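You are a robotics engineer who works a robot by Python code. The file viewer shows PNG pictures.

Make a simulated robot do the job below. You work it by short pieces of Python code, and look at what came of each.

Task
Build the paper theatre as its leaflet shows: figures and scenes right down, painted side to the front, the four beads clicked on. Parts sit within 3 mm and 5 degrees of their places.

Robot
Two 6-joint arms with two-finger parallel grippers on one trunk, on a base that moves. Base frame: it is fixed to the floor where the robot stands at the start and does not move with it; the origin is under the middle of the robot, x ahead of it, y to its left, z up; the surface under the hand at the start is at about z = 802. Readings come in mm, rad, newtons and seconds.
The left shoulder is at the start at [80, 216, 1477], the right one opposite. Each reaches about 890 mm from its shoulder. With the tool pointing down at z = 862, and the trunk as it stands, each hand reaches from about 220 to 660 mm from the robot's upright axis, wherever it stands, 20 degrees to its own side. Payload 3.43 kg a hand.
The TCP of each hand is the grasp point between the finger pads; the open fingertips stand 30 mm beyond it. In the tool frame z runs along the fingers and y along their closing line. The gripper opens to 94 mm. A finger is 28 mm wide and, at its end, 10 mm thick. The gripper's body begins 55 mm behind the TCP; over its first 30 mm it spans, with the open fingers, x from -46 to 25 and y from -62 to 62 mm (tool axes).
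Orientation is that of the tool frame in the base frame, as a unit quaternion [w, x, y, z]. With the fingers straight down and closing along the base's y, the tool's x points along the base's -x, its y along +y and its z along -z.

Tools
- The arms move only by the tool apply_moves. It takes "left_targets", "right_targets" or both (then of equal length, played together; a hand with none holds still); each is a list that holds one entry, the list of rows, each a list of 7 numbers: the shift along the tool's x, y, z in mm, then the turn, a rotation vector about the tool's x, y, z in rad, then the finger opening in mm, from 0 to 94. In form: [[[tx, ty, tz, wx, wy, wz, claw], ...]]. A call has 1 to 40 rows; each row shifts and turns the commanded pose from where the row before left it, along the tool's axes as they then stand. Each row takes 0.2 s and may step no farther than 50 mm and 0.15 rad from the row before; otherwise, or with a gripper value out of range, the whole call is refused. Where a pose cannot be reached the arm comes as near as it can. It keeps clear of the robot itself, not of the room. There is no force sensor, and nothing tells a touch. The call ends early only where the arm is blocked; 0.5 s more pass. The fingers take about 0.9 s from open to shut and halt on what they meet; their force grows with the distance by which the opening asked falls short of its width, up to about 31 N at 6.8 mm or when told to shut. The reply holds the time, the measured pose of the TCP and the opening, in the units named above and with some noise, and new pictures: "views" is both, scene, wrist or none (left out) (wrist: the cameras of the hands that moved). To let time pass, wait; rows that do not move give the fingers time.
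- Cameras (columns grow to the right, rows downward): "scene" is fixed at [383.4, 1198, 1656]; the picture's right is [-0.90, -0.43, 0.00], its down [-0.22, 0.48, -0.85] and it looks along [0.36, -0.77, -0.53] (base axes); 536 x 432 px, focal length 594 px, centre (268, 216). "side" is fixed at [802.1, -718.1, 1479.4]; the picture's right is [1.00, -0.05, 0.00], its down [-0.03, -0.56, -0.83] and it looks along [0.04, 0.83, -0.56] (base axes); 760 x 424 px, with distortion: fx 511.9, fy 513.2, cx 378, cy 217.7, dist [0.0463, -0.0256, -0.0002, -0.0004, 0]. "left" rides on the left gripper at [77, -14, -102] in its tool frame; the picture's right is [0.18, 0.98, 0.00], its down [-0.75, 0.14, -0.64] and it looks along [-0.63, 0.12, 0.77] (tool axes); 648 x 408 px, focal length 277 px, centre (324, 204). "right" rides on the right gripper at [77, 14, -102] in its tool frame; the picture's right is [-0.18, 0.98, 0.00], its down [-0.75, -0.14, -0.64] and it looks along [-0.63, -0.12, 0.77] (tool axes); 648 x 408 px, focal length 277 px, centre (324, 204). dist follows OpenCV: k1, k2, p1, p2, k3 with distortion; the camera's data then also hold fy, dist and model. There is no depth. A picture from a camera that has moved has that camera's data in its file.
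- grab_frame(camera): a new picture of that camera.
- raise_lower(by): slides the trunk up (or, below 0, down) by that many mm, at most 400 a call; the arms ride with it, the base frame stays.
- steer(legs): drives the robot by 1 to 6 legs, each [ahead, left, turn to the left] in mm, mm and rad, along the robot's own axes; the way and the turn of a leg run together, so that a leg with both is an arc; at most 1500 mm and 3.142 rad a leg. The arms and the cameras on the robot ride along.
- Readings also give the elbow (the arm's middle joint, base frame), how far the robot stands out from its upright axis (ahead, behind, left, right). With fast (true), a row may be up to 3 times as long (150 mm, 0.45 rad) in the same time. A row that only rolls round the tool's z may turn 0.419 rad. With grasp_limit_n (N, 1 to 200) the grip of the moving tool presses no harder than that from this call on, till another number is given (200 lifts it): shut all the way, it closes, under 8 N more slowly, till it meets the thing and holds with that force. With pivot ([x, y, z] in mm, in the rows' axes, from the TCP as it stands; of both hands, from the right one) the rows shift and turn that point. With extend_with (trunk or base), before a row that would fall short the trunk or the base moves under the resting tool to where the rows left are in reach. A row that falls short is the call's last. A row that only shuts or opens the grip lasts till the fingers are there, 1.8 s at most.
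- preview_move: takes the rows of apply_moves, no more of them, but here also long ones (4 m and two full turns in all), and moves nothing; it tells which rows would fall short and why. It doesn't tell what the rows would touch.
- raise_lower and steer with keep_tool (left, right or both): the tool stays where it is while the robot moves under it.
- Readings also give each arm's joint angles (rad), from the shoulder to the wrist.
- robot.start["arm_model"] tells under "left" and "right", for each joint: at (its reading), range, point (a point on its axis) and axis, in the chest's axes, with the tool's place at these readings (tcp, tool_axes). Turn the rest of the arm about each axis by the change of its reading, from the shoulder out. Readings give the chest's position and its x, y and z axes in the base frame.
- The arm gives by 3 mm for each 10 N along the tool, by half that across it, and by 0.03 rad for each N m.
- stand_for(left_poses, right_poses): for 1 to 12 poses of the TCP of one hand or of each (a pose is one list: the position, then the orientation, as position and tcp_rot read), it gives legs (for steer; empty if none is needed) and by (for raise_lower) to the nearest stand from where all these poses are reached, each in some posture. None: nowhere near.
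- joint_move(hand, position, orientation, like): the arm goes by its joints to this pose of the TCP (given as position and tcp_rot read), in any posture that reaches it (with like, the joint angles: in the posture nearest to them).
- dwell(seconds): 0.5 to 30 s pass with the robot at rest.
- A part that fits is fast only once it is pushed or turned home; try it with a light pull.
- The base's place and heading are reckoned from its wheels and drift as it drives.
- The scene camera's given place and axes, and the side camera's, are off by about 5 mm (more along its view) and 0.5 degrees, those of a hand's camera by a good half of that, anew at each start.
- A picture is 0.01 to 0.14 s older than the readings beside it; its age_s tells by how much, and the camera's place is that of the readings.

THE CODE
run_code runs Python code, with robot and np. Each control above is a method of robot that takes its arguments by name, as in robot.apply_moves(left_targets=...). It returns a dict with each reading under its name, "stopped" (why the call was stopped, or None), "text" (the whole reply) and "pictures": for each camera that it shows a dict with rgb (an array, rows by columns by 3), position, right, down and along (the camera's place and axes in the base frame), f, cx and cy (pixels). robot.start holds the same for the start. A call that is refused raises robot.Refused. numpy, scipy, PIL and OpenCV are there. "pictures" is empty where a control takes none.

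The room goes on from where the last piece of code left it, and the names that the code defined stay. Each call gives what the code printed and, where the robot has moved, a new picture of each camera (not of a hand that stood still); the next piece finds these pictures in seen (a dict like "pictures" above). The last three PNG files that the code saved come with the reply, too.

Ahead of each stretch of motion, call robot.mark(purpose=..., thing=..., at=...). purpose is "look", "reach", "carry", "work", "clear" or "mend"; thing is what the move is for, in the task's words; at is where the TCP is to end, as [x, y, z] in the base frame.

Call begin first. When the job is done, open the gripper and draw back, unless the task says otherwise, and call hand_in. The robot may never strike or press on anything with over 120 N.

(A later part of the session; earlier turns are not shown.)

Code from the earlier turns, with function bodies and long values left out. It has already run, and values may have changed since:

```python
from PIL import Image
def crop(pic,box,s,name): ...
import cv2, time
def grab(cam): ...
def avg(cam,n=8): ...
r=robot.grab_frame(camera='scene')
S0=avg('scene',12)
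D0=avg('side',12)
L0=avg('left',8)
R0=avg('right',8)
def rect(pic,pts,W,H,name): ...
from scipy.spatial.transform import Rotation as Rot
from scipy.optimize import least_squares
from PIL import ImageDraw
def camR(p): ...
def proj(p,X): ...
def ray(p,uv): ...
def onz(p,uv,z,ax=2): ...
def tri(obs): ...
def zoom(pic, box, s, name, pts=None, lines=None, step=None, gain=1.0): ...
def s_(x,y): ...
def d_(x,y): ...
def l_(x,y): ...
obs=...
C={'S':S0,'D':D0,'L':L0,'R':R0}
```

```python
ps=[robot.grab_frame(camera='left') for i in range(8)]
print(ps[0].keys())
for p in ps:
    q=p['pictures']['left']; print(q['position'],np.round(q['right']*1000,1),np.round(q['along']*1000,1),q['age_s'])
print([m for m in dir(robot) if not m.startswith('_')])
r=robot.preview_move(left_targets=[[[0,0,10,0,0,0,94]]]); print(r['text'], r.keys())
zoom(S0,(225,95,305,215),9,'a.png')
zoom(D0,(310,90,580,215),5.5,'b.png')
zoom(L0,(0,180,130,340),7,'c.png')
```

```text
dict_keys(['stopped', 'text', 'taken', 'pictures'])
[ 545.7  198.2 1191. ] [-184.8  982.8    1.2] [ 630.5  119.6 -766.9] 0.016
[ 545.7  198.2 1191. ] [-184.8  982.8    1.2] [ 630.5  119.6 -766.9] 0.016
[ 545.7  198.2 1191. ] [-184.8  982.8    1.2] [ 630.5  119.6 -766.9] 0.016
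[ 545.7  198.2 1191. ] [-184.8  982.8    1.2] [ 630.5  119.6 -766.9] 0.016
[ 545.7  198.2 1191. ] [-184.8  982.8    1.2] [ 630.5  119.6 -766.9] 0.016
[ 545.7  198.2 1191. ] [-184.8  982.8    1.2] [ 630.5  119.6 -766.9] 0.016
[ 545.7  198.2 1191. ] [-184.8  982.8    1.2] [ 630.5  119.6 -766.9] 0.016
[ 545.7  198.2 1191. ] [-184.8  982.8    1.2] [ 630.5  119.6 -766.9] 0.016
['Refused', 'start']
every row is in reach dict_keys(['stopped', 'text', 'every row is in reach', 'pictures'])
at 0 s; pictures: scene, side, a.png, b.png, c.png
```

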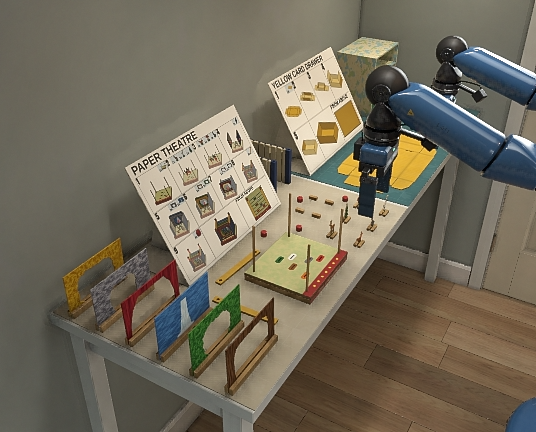

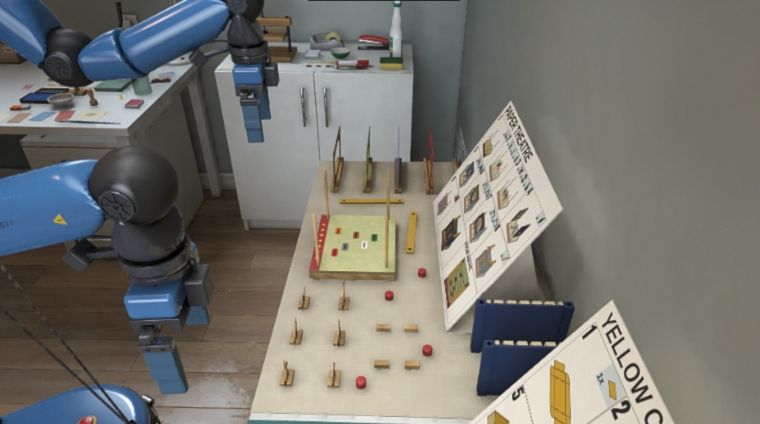

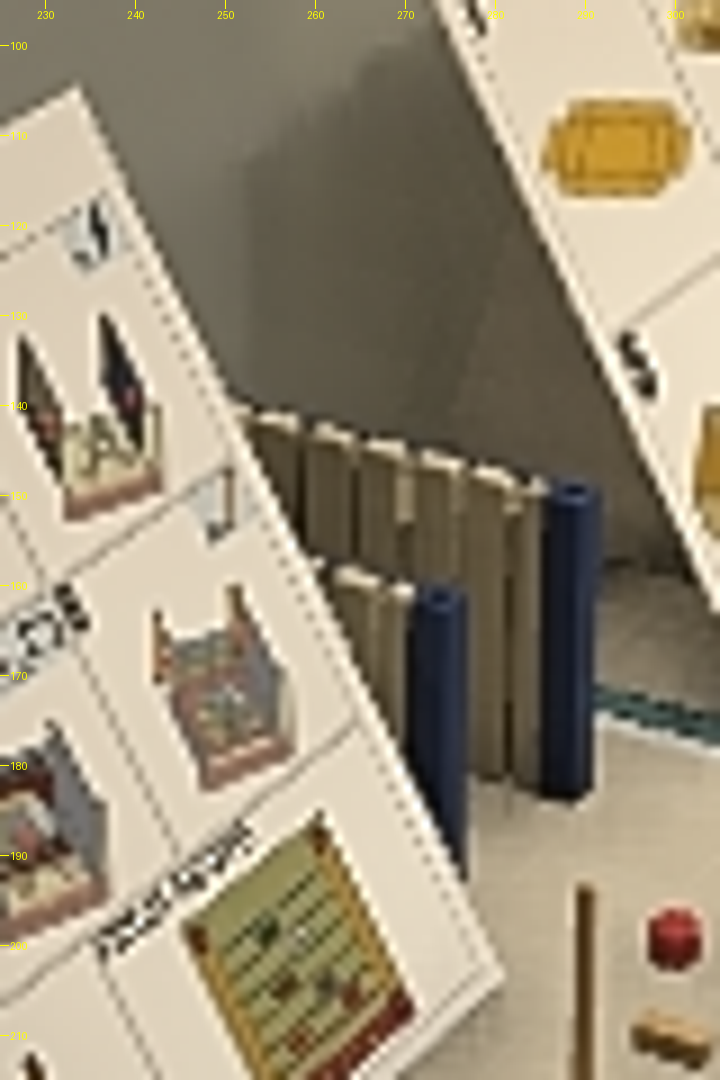

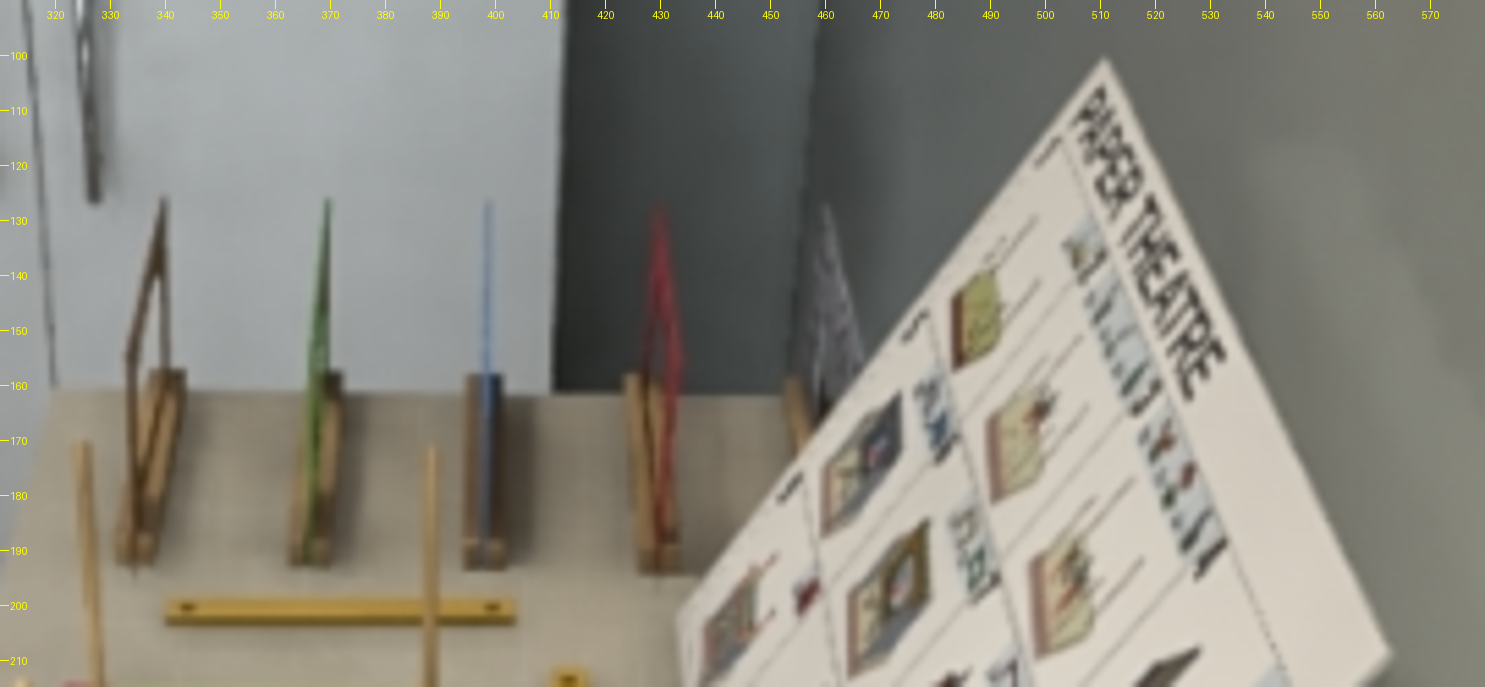

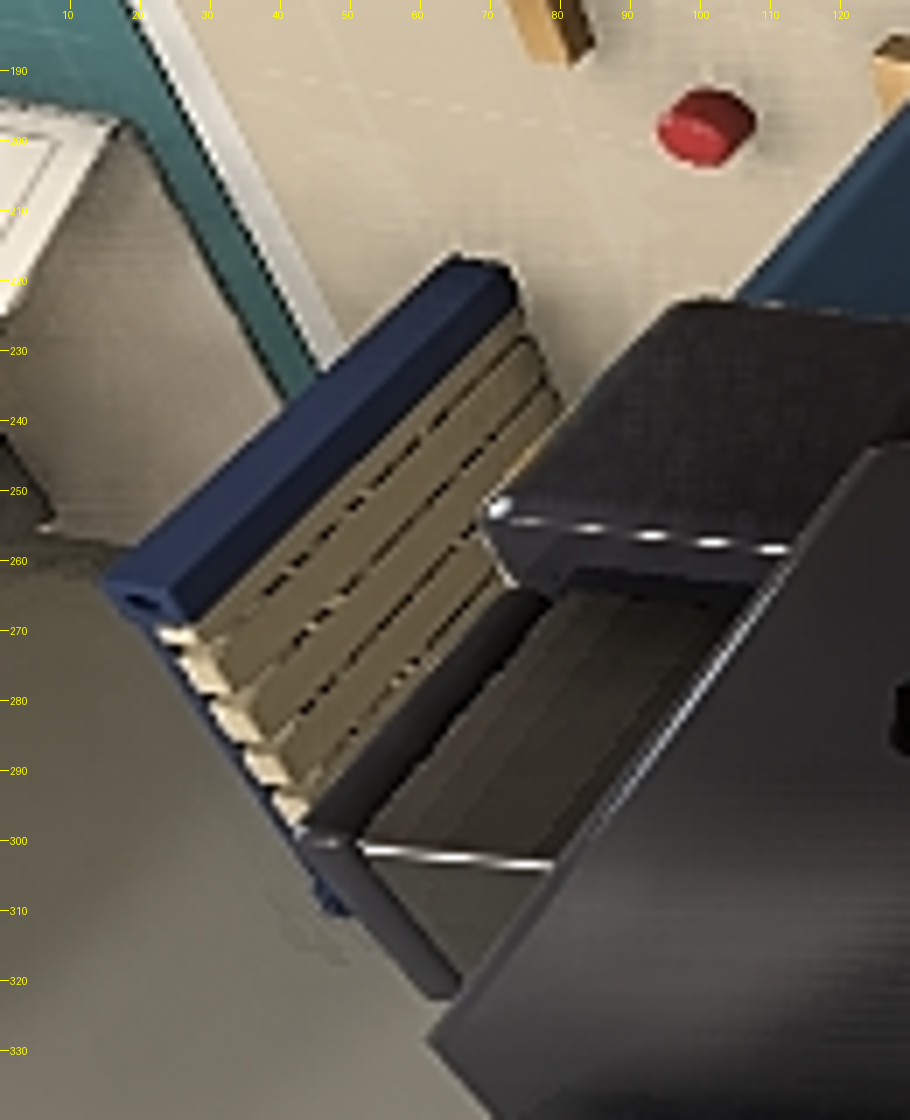

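```python
def z_(x0,y0,s): return lambda x,y:(x0+x/s,y0+y/s)
sa=z_(225,95,9); db=z_(310,90,5.5); lc=z_(0,180,7); sb=z_(45,225,6); dc=z_(420,280,7); ra=z_(370,60,5)
obs.update({
'lf_TL':{'S':(125.3,167.5),'D':db(1104,57)},
'lf_TR':{'S':sa(78,87),'D':db(1392,653)},
'lf_BR':{'S':sa(503,975),'D':dc(188,355)},
'lf_BL':{'S':sb(868,355),'D':db(678,612)},
'w1_front':{'S':sa(440,593),'D':dc(430,154)},
'w2_front':{'S':sa(570,490),'D':dc(486,444),'L':lc(142,601)},
'br_L':{'S':sb(1084,755),'D':db(163,197)},'br_R':{'S':sb(1372,432),'D':db(131,352)},
'gn_L':{'S':sb(861,655),'D':db(328,199)},'gn_R':{'S':sb(1165,354),'D':db(313,357)},
'bl_L':{'S':sb(657,566),'D':db(489,200)},
'rd_L':{'S':sb(458,474),'D':db(659,203)},'rd_R':{'S':sb(783,205),'D':db(680,360)},
'gy_L':{'S':sb(274,390),'D':db(826,206)},
'blk1':{'S':s_(651,240),'D':d_(565,832),'L':l_(496,591)},
'blk2':{'S':s_(755,134),'D':d_(558,1012),'L':l_(274,546),'R':ra(337,793)},
'blk3':{'S':s_(626,97),'D':d_(711,1016),'L':l_(311,647),'R':ra(312,903)},
})
obs['bead4']['R']=ra(220,724); obs['bot_BR']['R']=ra(1155,779); obs['c_BR']['R']=ra(1072,817)
obs['railA_h1']['R']=ra(1298,837); obs['railA_h2']['S']=sb(1052,330); obs['railB_h2']['S']=sb(1039,444)
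def corr(p,d):
    q=dict(p); Rm=camR(p)@Rot.from_rotvec(d[3:]).as_matrix().T
    q['position']=p['position']+d[:3]; q['right'],q['down'],q['along']=Rm; return q
names=list(obs); X0=np.array([tri([(C[c],np.array(uv)) for c,uv in obs[k].items()])[0] for k in names])
cs=['S','D','L','R']; sig={'S':[5]*3+[.009]*3,'D':[5]*3+[.009]*3,'L':[2.5]*3+[.005]*3,'R':[2.5]*3+[.005]*3}
def res(v):
    cam={c:corr(C[c],v[6*i:6*i+6]) for i,c in enumerate(cs)}; X=v[24:].reshape(-1,3); r=[]
    for i,c in enumerate(cs): r+=list(v[6*i:6*i+6]/sig[c])
    for k,x in zip(names,X):
        for c,uv in obs[k].items(): r+=list((proj(cam[c],x)[0]-uv)/0.35)
    return np.array(r)
so=least_squares(res,np.r_[np.zeros(24),X0.ravel()],loss='soft_l1',x_scale='jac')
C1={c:corr(C[c],so.x[6*i:6*i+6]) for i,c in enumerate(cs)}
for i,c in enumerate(cs): print(c,so.x[6*i:6*i+3],np.degrees(so.x[6*i+3:6*i+6]))
W={}
for k,x in zip(names,so.x[24:].reshape(-1,3)):
    W[k]=x; print(k,x,np.array([np.linalg.norm(proj(C1[c],x)[0]-uv) for c,uv in obs[k].items()]))
```

```text
S [-1.29 -1.66  5.37] [0.42 0.44 0.32]
D [-3.68  7.44  0.67] [-0.17 -0.03 -0.06]
L [ 0.11  1.73 -0.23] [-0.35  0.08 -0.07]
R [ 1.01 -3.66 -0.9 ] [-0.04 -0.09 -0.11]
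slot_green [837.85 171.32 830.28] [0.23 0.11 0.07]
slot_white [815.96 147.23 830.1 ] [0.15 0.23 0.15]
slot_brown [799.23 182.5  830.14] [0.2  0.2  0.06]
slot_gray [775.69 142.92 830.03] [0.09 0.05 0.07]
slot_red [754.08 124.62 830.04] [0.07 0.07 0.05]
slot_orange [760.67 199.8  830.17] [0.12 0.08]
top_FL [737.2  249.11 952.58] [0.1  0.06 0.03]
top_FR [722.41  84.7  952.07] [0.15 0.12]
top_BL [871.74 237.83 953.26] [0.05 0.05]
top_BR [857.37  72.95 952.64] [0.2  0.15]
bot_FL [737.03 249.12 829.62] [0.24 0.3  0.2 ]
bot_FR [722.39  84.25 829.19] [0.06 0.05]
bot_BL [872.3  237.25 829.81] [0.23 0.47 0.21]
bot_BR [857.34  73.42 830.03] [0.14 0.53 0.26]
c_FL [721.87 265.71 829.37] [0.45 0.09 0.32]
c_FR [705.04  71.25 829.12] [0.38 0.02 0.16]
c_BL [890.26 250.99 829.89] [0.27 0.28 0.34]
c_BR [872.48  58.28 828.41] [0.49 0.39 0.31]
bead1 [928.88  69.17 815.1 ] [0.13 0.15 0.18]
bead2 [858.21   6.42 814.42] [0.03 0.02]
bead3 [ 912.93 -128.83  814.67] [0.02 0.21 0.24]
bead4 [ 800.27 -187.18  814.67] [0.12 0.41 0.38 0.3 ]
railA_h1 [912.49 148.22 813.81] [0.2  0.17 0.24 0.21]
railA_h2 [935.1  281.84 814.5 ] [0.19 0.09 0.3 ]
railB_h1 [772.34 348.97 813.88] [0.07 0.05]
railB_h2 [907.5  341.75 814.59] [0.26 0.2  0.12]
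fir_tip [765.25 -91.3  859.89] [0.21 0.11 0.12]
lf_TL [1135.55  316.04 1073.25] [0.11 0.1 ]
lf_TR [1099.93 -100.73 1072.01] [0.19 0.1 ]
lf_BR [952.34 -86.76 814.35] [0.13 0.08]
lf_BL [988.13 328.2  817.93] [0.07 0.07]
w1_front [ 992.77 -126.41  917.91] [0.05 0.03]
w2_front [ 985.85 -210.15  917.31] [0.26 0.21 0.1 ]
br_L [764.57 558.18 916.65] [0.11 0.17]
br_R [750.84 393.56 917.44] [0.25 0.36]
gn_L [843.97 551.36 916.89] [0.08 0.12]
gn_R [829.82 386.43 916.6 ] [0.26 0.34]
bl_L [921.01 545.46 917.  ] [0.04 0.05]
rd_L [1002.21  537.32  917.06] [0.07 0.09]
rd_R [988.2  372.71 917.78] [0.3  0.37]
gy_L [1081.77  529.68  917.  ] [0.04 0.05]
blk1 [840.91 -72.12 815.07] [0.06 0.5  0.75]
blk2 [ 834.17 -151.28  815.37] [0.14 0.35 0.39 0.16]
blk3 [ 883.85 -155.52  815.05] [0.13 0.46 0.37 0.23]
at 0 s; pictures: none, as the robot has not moved
```

```python
S1,D1,L1,R1=[C1[c] for c in cs]
print('edge',onz(L1,(80,26),808),onz(L1,(400,118),808),onz(L1,(538,158),808),onz(R1,(380,92.5),808),onz(R1,(648,73),808))
print('edge D',onz(D1,(250,414),808),onz(D1,(318,161),808))
print('leg',onz(L1,(398,58),0))
print('leg2',onz(S1,(433,281),0),onz(R1,(130,60),0),onz(R1,(570,10),0))
for z in [200,300,400]:
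    print(z,'base D',onz(D1,(150,395),z),onz(D1,(100,385),z),onz(D1,(185,424),z),'S',onz(S1,(506,425),z),onz(S1,(530,400),z))
AM=robot.start['arm_model']
def fk(h,q,full=False):
    m=AM[h]; T=np.eye(4); pts=[]
    for i in range(7):
        a=np.array(m['axis'][i]); p=np.array(m['point'][i]); pts.append((T@np.r_[p,1])[:3])
        if np.linalg.norm(a)<.5: continue
        Rm=Rot.from_rotvec(a/np.linalg.norm(a)*(q[i]-m['at'][i])).as_matrix()
        A=np.eye(4); A[:3,:3]=Rm; A[:3,3]=p-Rm@p; T=T@A
    p=(T@np.r_[m['tcp'],1])[:3]; Rm=T[:3,:3]@np.array(m['tool_axes']).T
    return (p,Rm,np.array(pts)) if full else (p,Rm)
def Rz(a): return Rot.from_rotvec([0,0,a]).as_matrix()
RD=np.array([[-1,0,0],[0,1,0],[0,0,-1.]])
def ik(h,p,Rm,stand,q0=None):
    # stand=(x,y,heading,chest z)
    Rc=Rz(stand[2]); pc=Rc.T@(np.array(p)-[stand[0],stand[1],stand[3]]); Rt=Rc.T@Rm
    idx=[0,1,3,4,5,6]; rg=np.array(AM[h]['range'])[idx]
    q=np.array(q0 if q0 is not None else AM[h]['at'],float)
    def f(v):
        qq=np.zeros(7); qq[idx]=v; a,b=fk(h,qq); return np.r_[a-pc,300*Rot.from_matrix(b@Rt.T).as_rotvec()]
    s=least_squares(f,np.clip(q[idx],rg[:,0]+1e-3,rg[:,1]-1e-3),bounds=(rg[:,0],rg[:,1]))
    qq=np.zeros(7); qq[idx]=s.x; return qq,np.linalg.norm(s.fun)
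zoom(D0,(0,130,260,424),4,'a.png',gain=1.3)
zoom(D0,(100,0,300,160),6,'b.png',gain=1.3)
zoom(S0,(340,30,536,230),5,'c.png',gain=1.5)
```

```text
edge [645.6  -74.84 808.  ] [682.19 333.97 808.  ] [703.81 570.17 808.  ] [ 632.03 -225.14  808.  ] [665.18  57.06 808.  ]
edge D [ 633.94 -229.23  808.  ] [699.28 568.54 808.  ]
leg [742.54 523.56   0.  ]
leg2 [  609.89 -1005.76     0.  ] [  630.33 -1016.06     0.  ] [769.08 521.41   0.  ]
200 base D [184.35 287.91 200.  ] [ 25.95 332.91 200.  ] [310.66 185.7  200.  ] S [ 238.36 -151.75  200.  ] [ 182.92 -281.63  200.  ]
300 base D [232.32 209.9  300.  ] [ 86.3  251.38 300.  ] [348.76 115.67 300.  ] S [248.2 -59.5 300. ] [ 196.55 -180.49  300.  ]
400 base D [280.29 131.89 400.  ] [146.64 169.86 400.  ] [386.87  45.65 400.  ] S [258.04  32.75 400.  ] [210.18 -79.36 400.  ]
at 0 s; pictures: a.png, b.png, c.png
```

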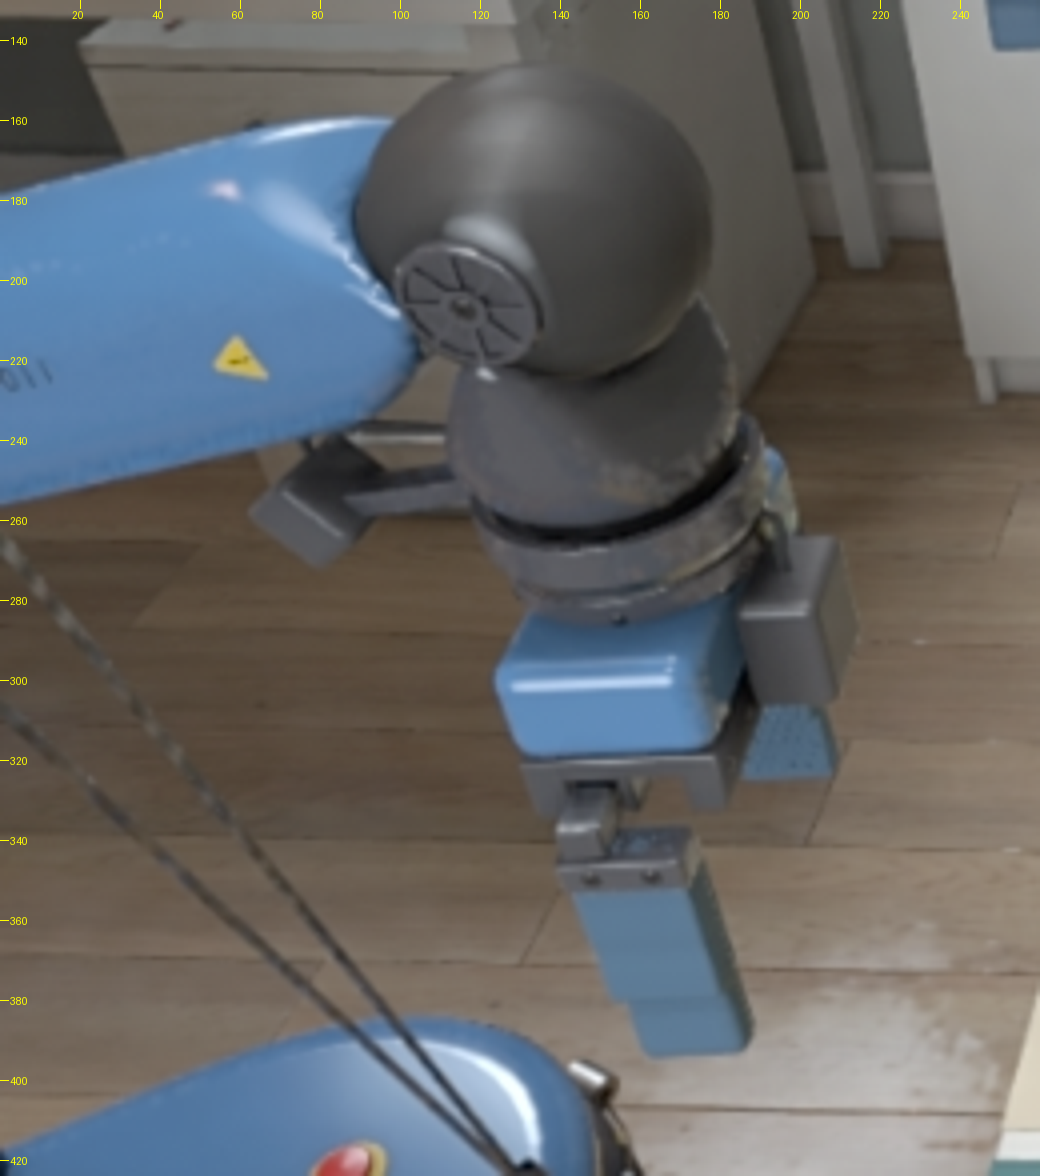

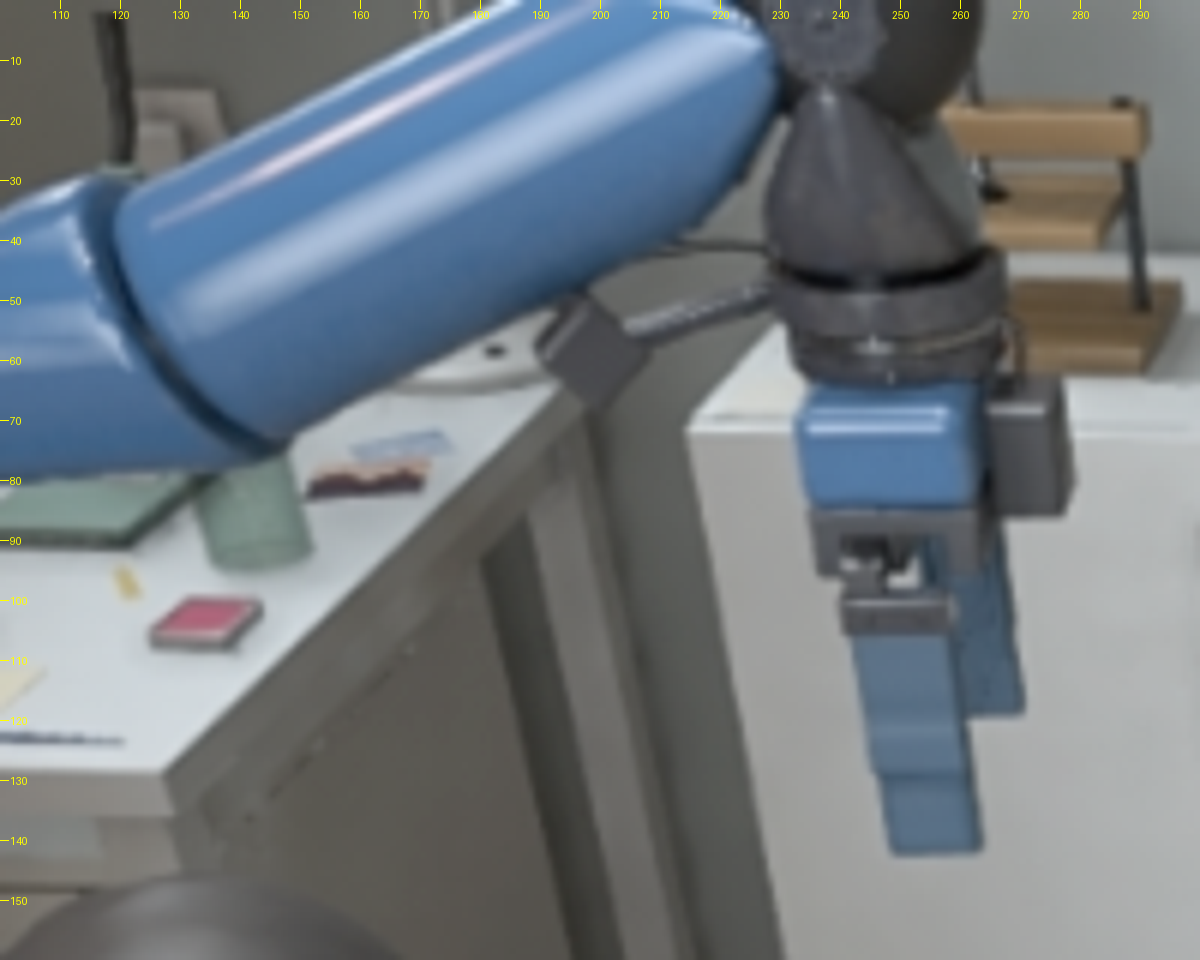

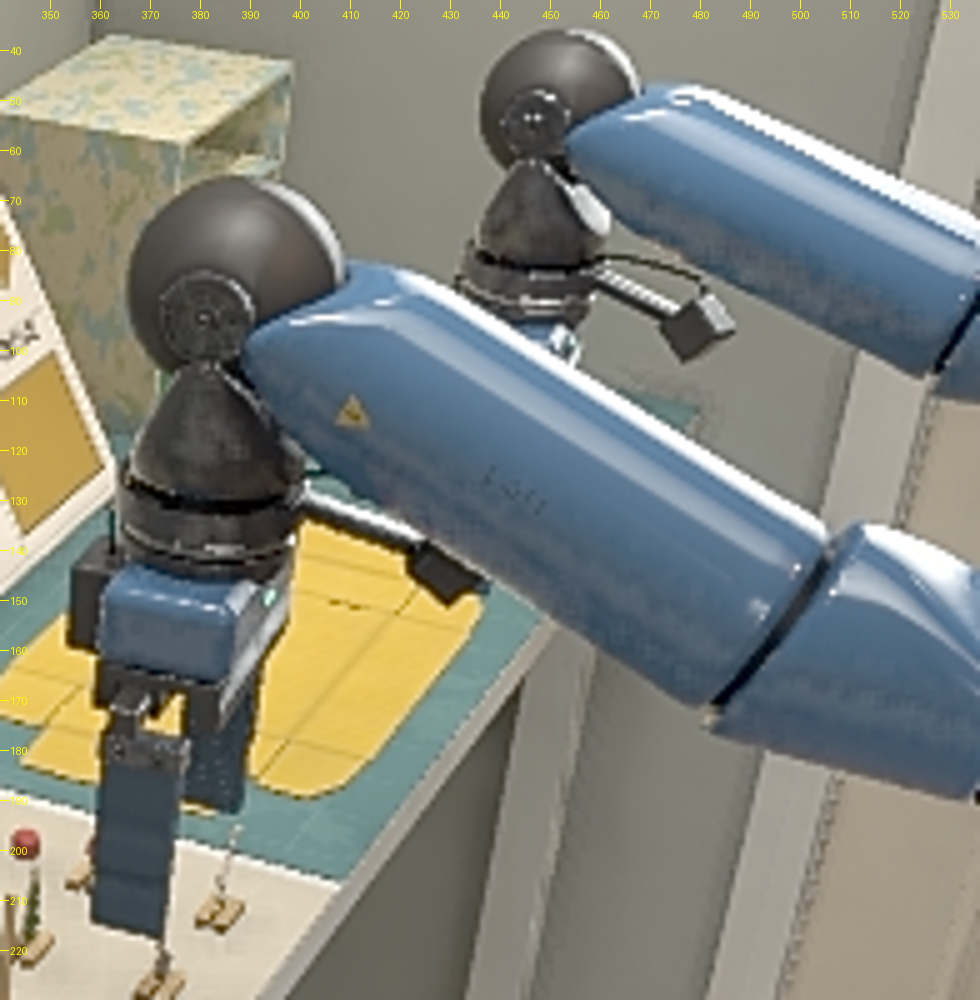

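```python
LOG=[]
def mark(purpose,thing,at): robot.mark(purpose=purpose,thing=thing,at=[float(round(a,1)) for a in at])
mark('reach','figures',[969,-346,1023])
r=robot.steer(legs=[[400,0,-0.085]])
print(r['text']); ST=r; LOG.append(r)
```

```text
time_s: 4.5
left_position: [1044.5, 145.9, 1090.3]
left_tcp_rot: [0.0, 0.041, 0.999, 0.0]
left_finger_gap: 94.4
left_joint angles: [-0.003, 0.607, 0.0, 1.384, 0.0, -1.991, 0.003]
left_elbow: [740.0, 173.2, 1200.3]
right_position: [976.0, -343.1, 1023.1]
right_tcp_rot: [-0.001, 0.041, 0.999, 0.0]
right_finger_gap: 94.1
right_joint angles: [0.122, 0.492, 0.0, 1.365, 0.0, -1.859, -0.122]
right_elbow: [666.7, -279.5, 1173.8]
trunk travel left (down, up): [-808.0, 32.0]
robot x, y, heading: [405.7, -19.0, -0.086]
stands out: [669.0, 380.0, 312.0, 341.0]
chest position: [406.6, -15.3, 1476.6]
chest axes: [[0.9966, -0.0821, -0.0011], [0.0821, 0.9966, 0.0002], [0.001, -0.0003, 1.0]]
at 4 s; pictures: scene, right, left, side
```

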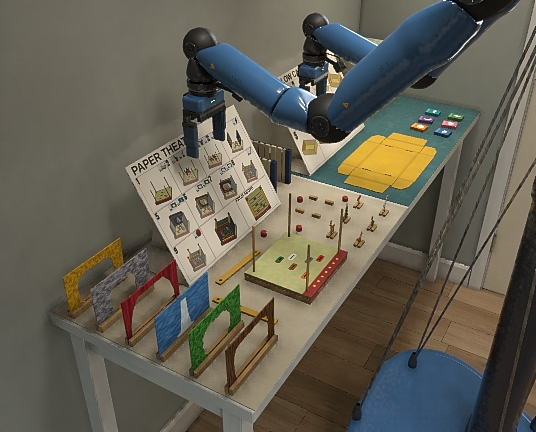

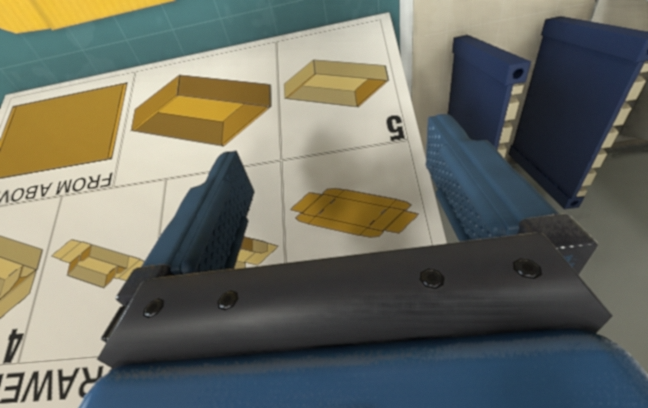

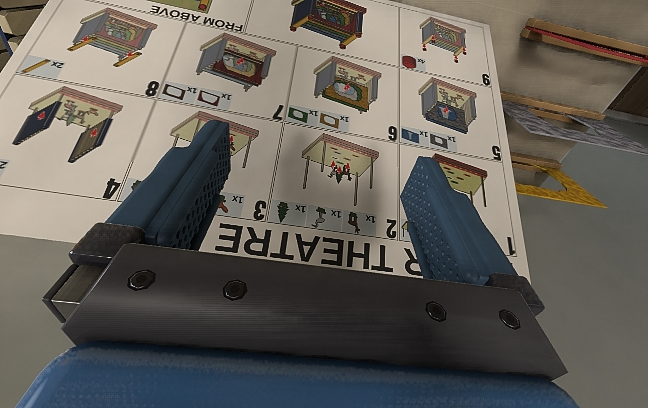

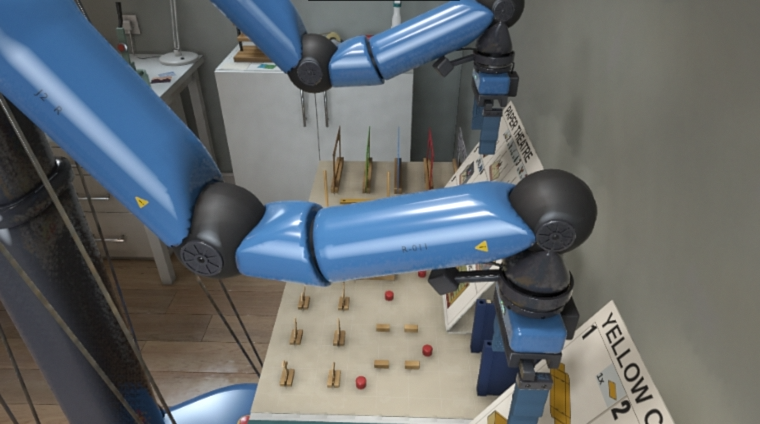

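```python
def snap(r=None,cams=('left','right','scene','side')):
    return {c:robot.grab_frame(camera=c)['pictures'][c] for c in cams}
A1=snap()
def rectify(pic,O,ex,ey,w,h,s,name=None,gain=1.0):
    uu,vv=np.meshgrid((np.arange(int(w*s))+.5)/s,(np.arange(int(h*s))+.5)/s)
    X=np.array(O)+uu.reshape(-1,1)*np.array(ex)+vv.reshape(-1,1)*np.array(ey)
    q=proj(pic,X)-.5
    o=cv2.remap(pic['rgb'],q[:,0].reshape(uu.shape).astype(np.float32),q[:,1].reshape(uu.shape).astype(np.float32),cv2.INTER_CUBIC)
    if gain!=1.0: o=(255*(o/255.)**(1/gain)).astype(np.uint8)
    if name: Image.fromarray(o).save(name)
    return o
ex=W['lf_TR']-W['lf_TL']; ex/=np.linalg.norm(ex); ey=W['lf_BR']-W['lf_TR']; ey/=np.linalg.norm(ey)
rectify(A1['left'],W['lf_TL'],ex,ey,420,300,3.7,'a.png',gain=1.4)
rectify(A1['left'],W['lf_TL']+ey*110,ex,ey,330,190,4.8,'b.png',gain=1.5)
zoom(A1['right'],(400,0,648,250),5,'c.png',gain=1.5)
```

```text
at 4 s; pictures: a.png, b.png, c.png
```

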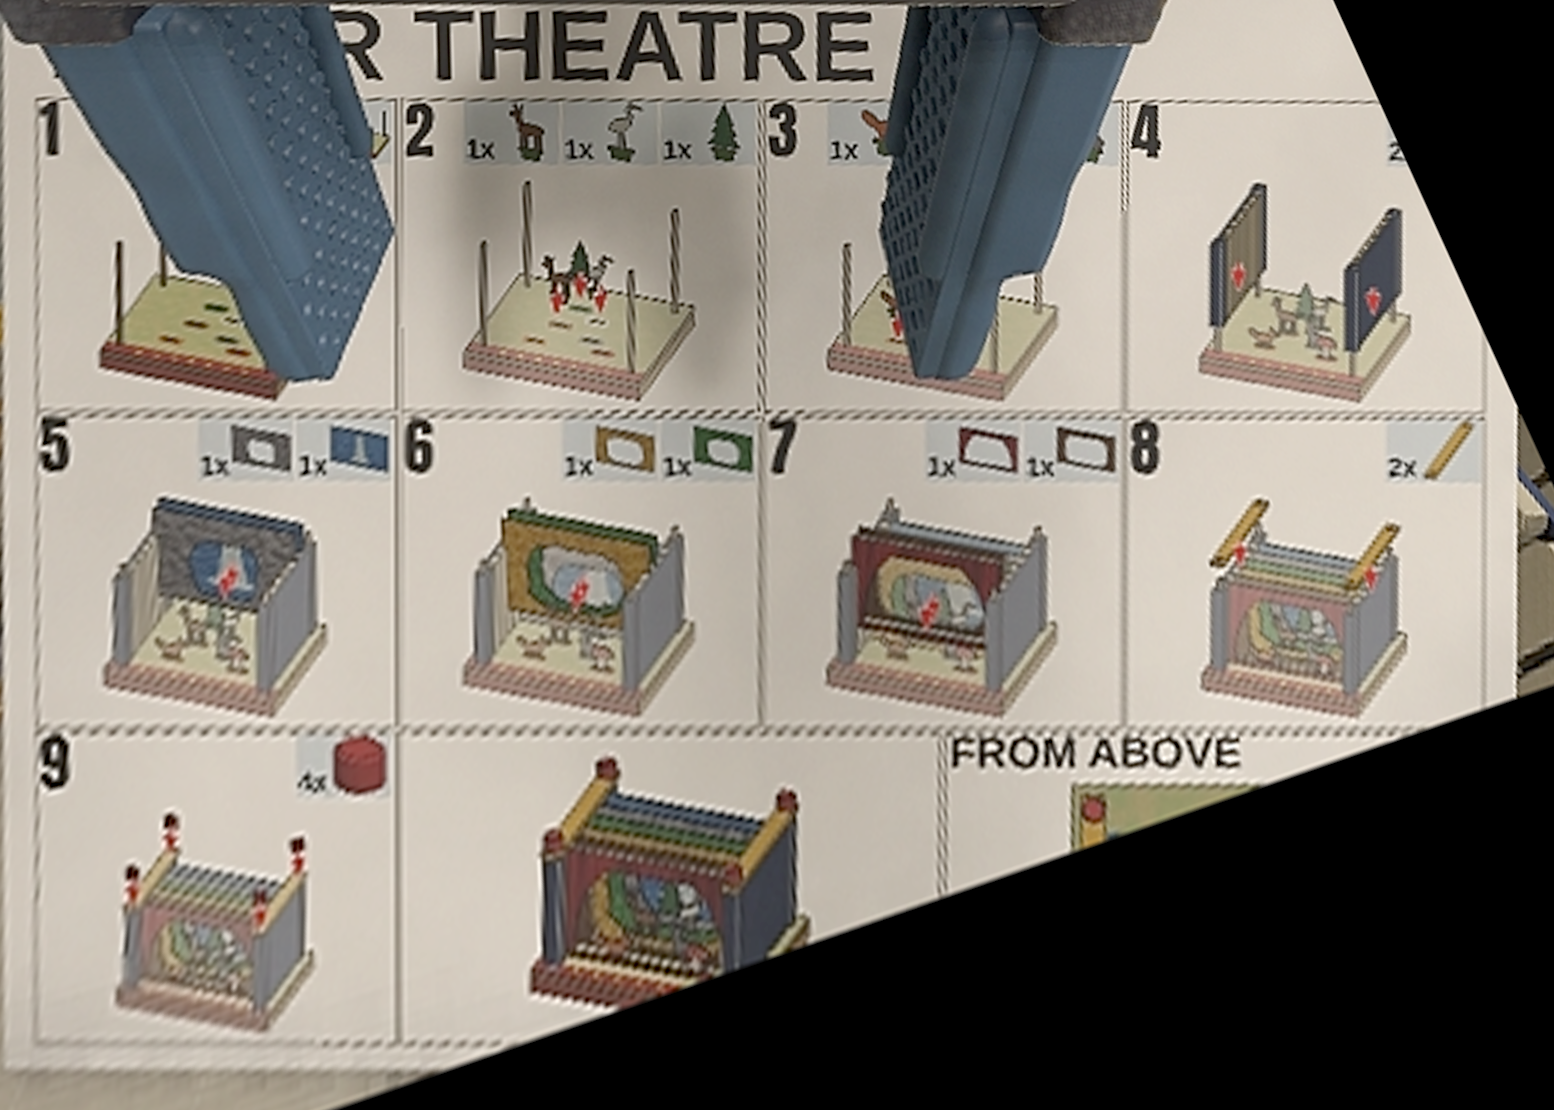

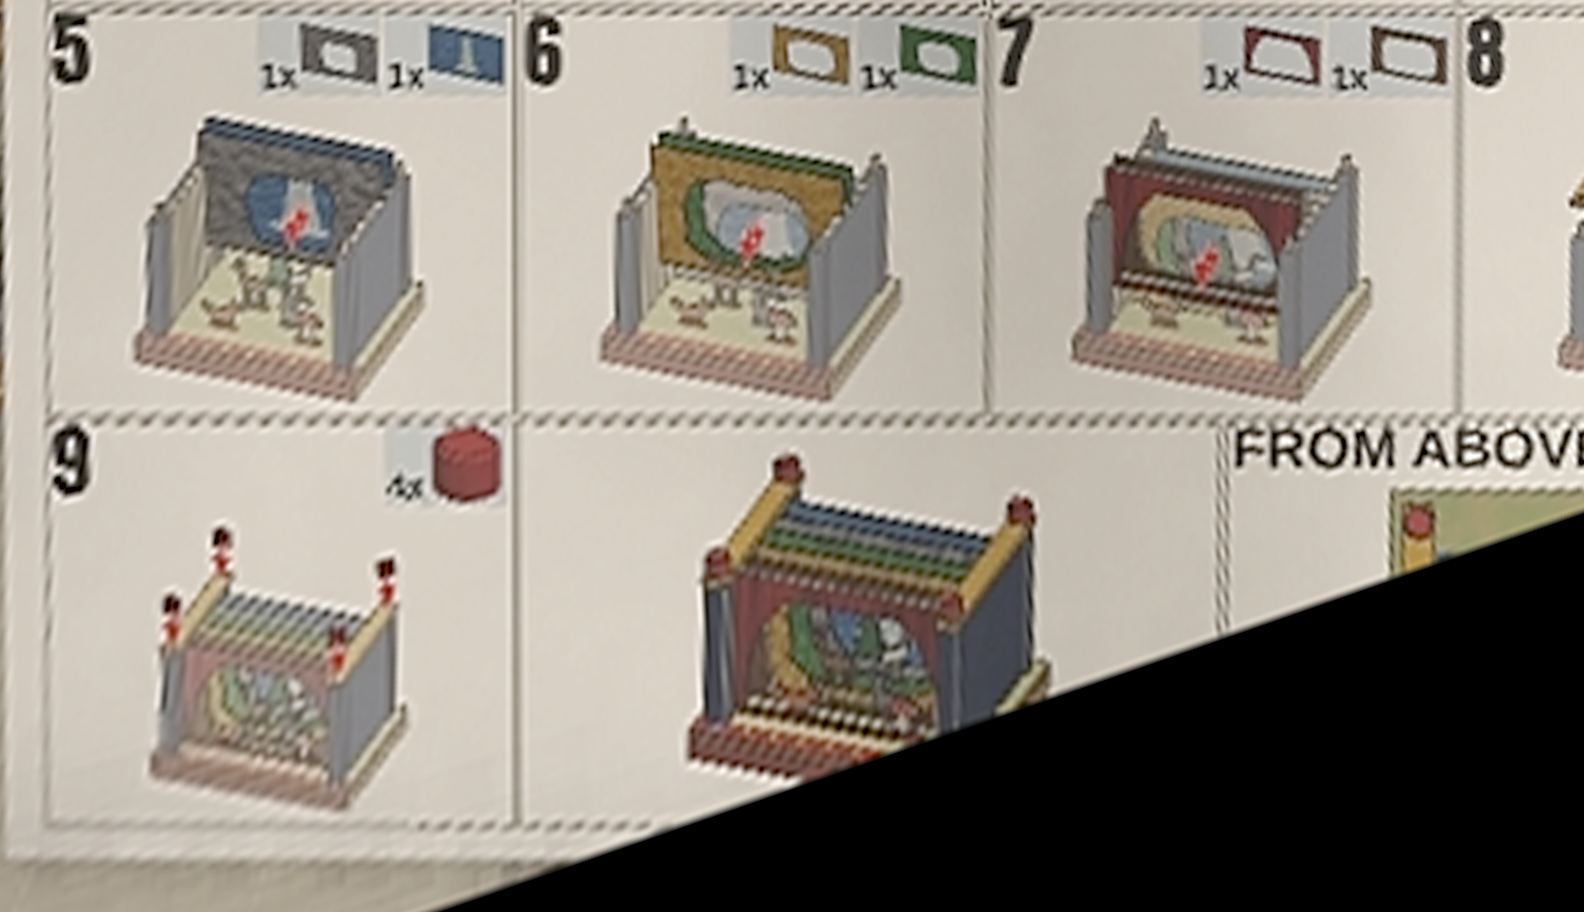

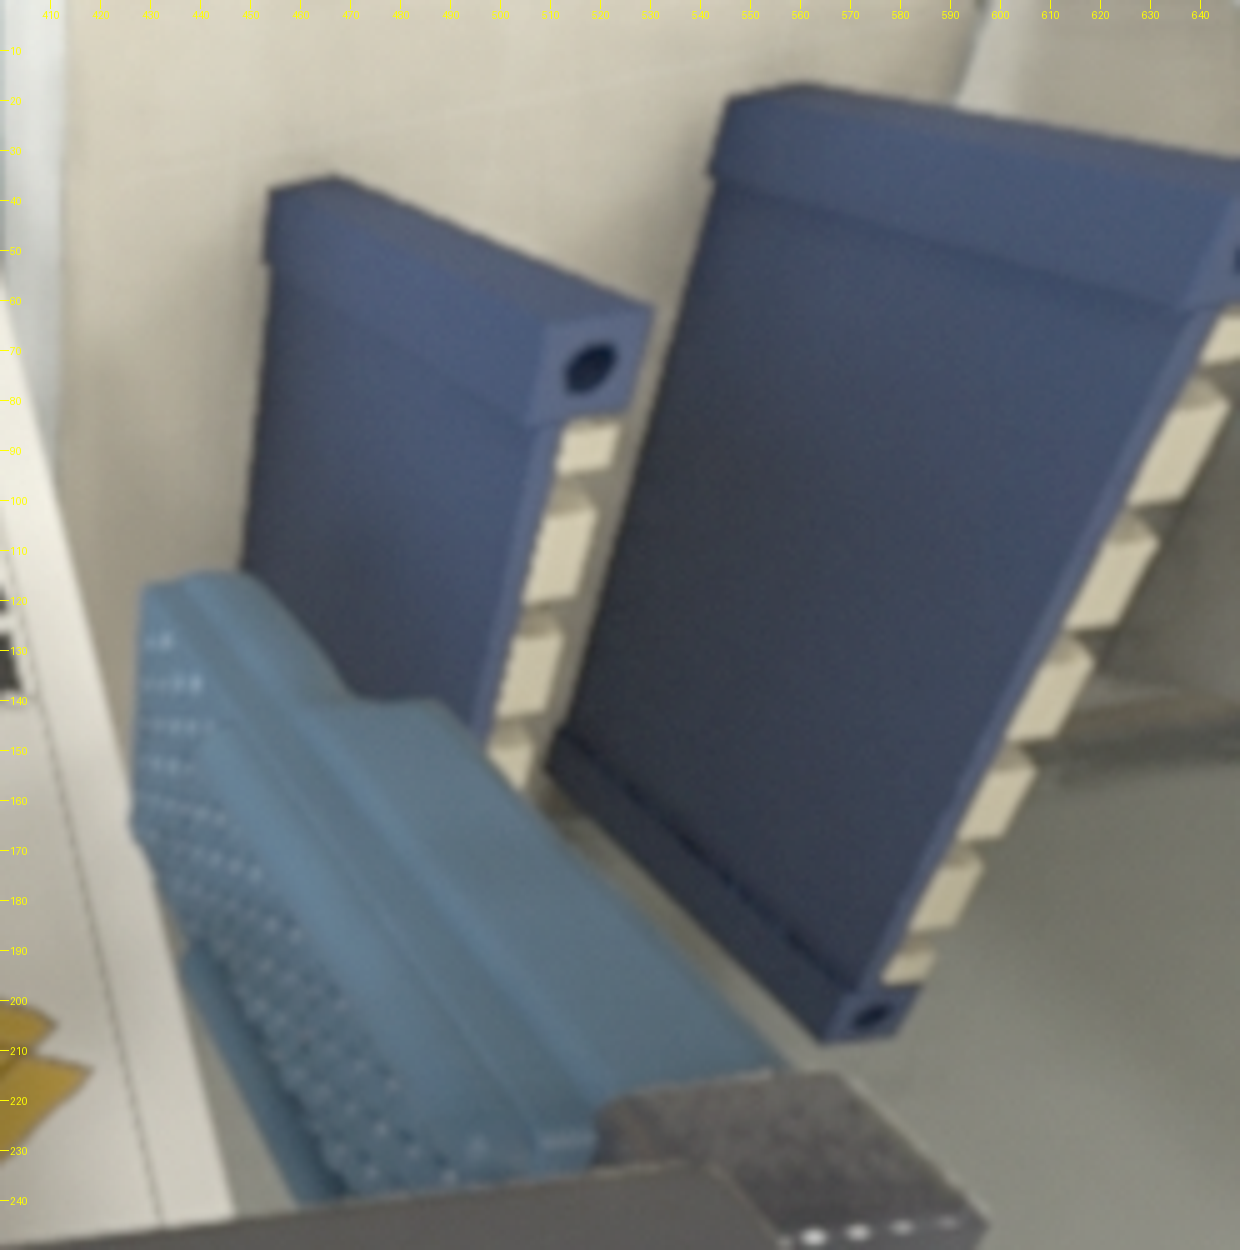

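```python
from scipy.interpolate import CubicSpline, PchipInterpolator
def q2R(q): return Rot.from_quat([q[1],q[2],q[3],q[0]]).as_matrix()
def R2q(Rm):
    x,y,z,w=Rot.from_matrix(Rm).as_quat(); return [w,x,y,z]
def Ry(a): return Rot.from_rotvec([0,a,0]).as_matrix()
def Rx(a): return Rot.from_rotvec([a,0,0]).as_matrix()
SC=np.array([797.3,161.,0]); SA=-0.086      # stage frame (rough)
def uv(u,v,z): return SC+Rz(SA)@np.array([u,v,z],float)
def touv(X): return (np.array(X,float)-SC)@Rz(SA)
def tool(yaw=0,tilt=0):  # degrees; yaw from the stage's depth axis, tilt = fingers lean away from the camera side
    return Rz(SA+np.radians(yaw))@Ry(-np.radians(tilt))@RD
CAMP={'left':np.array([77,-14,-102.]),'right':np.array([77,14,-102.])}
CAMR={}
for h in ['left','right']:
    Ms=[]
    for rr,pp in [(robot.start,robot.start['pictures'][h]),(ST,ST['pictures'].get(h,A1[h]))]:
        Rt=q2R(rr[h+'_tcp_rot']); print(h,Rt.T@(pp['position']-rr[h+'_position']),np.round(camR(pp)@Rt*1000,1).ravel()); Ms.append(camR(pp)@Rt)
    U,_,V=np.linalg.svd(np.mean(Ms,0)); CAMR[h]=U@V
def campic(h,p,Rm):
    M=CAMR[h]@Rm.T
    return {'position':p+Rm@CAMP[h],'right':M[0],'down':M[1],'along':M[2],'f':277.1,'cx':324.,'cy':204.}
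stand=(406.,-16.,-0.083,1440.)
for az,dist,off,tl,zc in [(40,290,20,45,960),(45,290,20,45,960),(45,280,25,42,970),(50,280,20,45,960),(40,300,0,45,960),(35,290,25,40,980)]:
    c=uv(-dist*np.cos(np.radians(az)),dist*np.sin(np.radians(az)),zc); Rm=tool(-az+off,tl); p=c-Rm@CAMP['left']
    q,e=ik('left',p,Rm,stand,[0.8,0,0,1.7,0,-1.3,0]); _,_,pts=fk('left',q,True)
    cp=campic('left',p,Rm)
    print(az,dist,off,'tcp',touv(p),'tip',touv(p+Rm[:,2]*30),'q',q,round(e,1),'elbow',pts[3])
    print('   ',np.round(proj(cp,[uv(0,0,830),uv(-40,-40,830),uv(-40,36,830),uv(40,14,830),uv(-67,82,953),uv(67,82,953),uv(-67,-82,953),uv(67,-82,953)])).tolist())
for k in ['fir_tip']: print(touv(W[k]))
for nm,px in [('fox',(303.8,303)),('deer',(344,303.5)),('rabbit',(296,337)),('fir',(339,338)),('stork',(287,377.5)),('mush',(334,378.5))]:
    print(nm,touv(onz(D1,px,814)))
```

```text
left [  77.03  -14.55 -101.3 ] [ 182.9  983.1   -1.2 -754.1  139.5 -641.8 -630.8  118.3  766.9]
left [  77.13  -13.77 -100.4 ] [ 185.1  982.7   -1.7 -754.6  141.  -640.8 -629.5  120.   767.7]
right [  77.1   15.7 -102.6] [-185.3  982.7   -0.8 -754.  -142.7 -641.2 -630.2 -118.2  767.4]
right [  76.11   15.32 -101.55] [-182.7  983.2   -2.1 -753.1 -141.3 -642.6 -632.1 -115.8  766.2]
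40 290 20 tcp [-98.43 156.27 942.32] tip [-78.49 149.02 921.11] q [ 1.27 -0.41  0.    2.08  0.79 -1.68 -1.54] 0.0 elbow [  47.07  109.9  -346.8 ]
    [[205.0, 80.0], [135.0, 55.0], [212.0, 53.0], [238.0, 101.0], [217.0, 206.0], [289.0, 220.0], [28.0, 183.0], [164.0, 205.0]]
45 290 20 tcp [-84.43 164.26 942.32] tip [-65.21 155.29 921.11] q [ 1.22 -0.34  0.    2.03  0.79 -1.72 -1.55] 0.0 elbow [  50.02  134.84 -353.7 ]
    [[205.0, 80.0], [136.0, 57.0], [206.0, 51.0], [241.0, 100.0], [202.0, 204.0], [291.0, 220.0], [35.0, 184.0], [172.0, 206.0]]
45 280 25 tcp [-75.3  168.23 945.72] tip [-56.43 161.37 923.43] q [ 1.16 -0.36  0.    2.07  0.73 -1.64 -1.42] 0.0 elbow [  42.88  132.16 -352.41]
    [[179.0, 73.0], [102.0, 44.0], [182.0, 39.0], [217.0, 97.0], [175.0, 196.0], [270.0, 222.0], [-27.0, 177.0], [138.0, 208.0]]
50 280 20 tcp [-63.37 163.33 942.32] tip [-44.99 152.72 921.11] q [ 1.13 -0.28  0.    1.99  0.79 -1.73 -1.54] 0.0 elbow [  51.59  155.66 -357.95]
    [[205.0, 76.0], [135.0, 55.0], [200.0, 42.0], [244.0, 96.0], [186.0, 201.0], [297.0, 221.0], [37.0, 185.0], [180.0, 207.0]]
40 300 0 tcp [-123.85  122.2   942.32] tip [-107.6   108.57  921.11] q [ 1.29 -0.38  0.    2.06  0.77 -1.94 -1.8 ] 0.0 elbow [  51.08  118.13 -349.55]
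    [[304.0, 110.0], [252.0, 99.0], [309.0, 87.0], [333.0, 123.0], [316.0, 220.0], [383.0, 233.0], [186.0, 206.0], [274.0, 220.0]]
35 290 25 tcp [-112.47  158.5   951.36] tip [-93.47 155.15 928.38] q [ 1.27 -0.49  0.    2.19  0.69 -1.6  -1.39] 0.0 elbow [  39.62   85.38 -337.55]
    [[180.0, 80.0], [108.0, 46.0], [196.0, 54.0], [211.0, 104.0], [206.0, 198.0], [260.0, 223.0], [-32.0, 172.0], [119.0, 207.0]]
[ -10.26 -254.12  859.89]
fox [ -84.36 -172.84  814.  ]
deer [  -9.63 -171.81  814.  ]
rabbit [ -84.9  -256.23  814.  ]
fir [ -10.73 -256.25  814.  ]
stork [ -84.94 -340.72  814.  ]
mush [ -10.45 -340.44  814.  ]
at 4 s; pictures: none, as the robot has not moved
```

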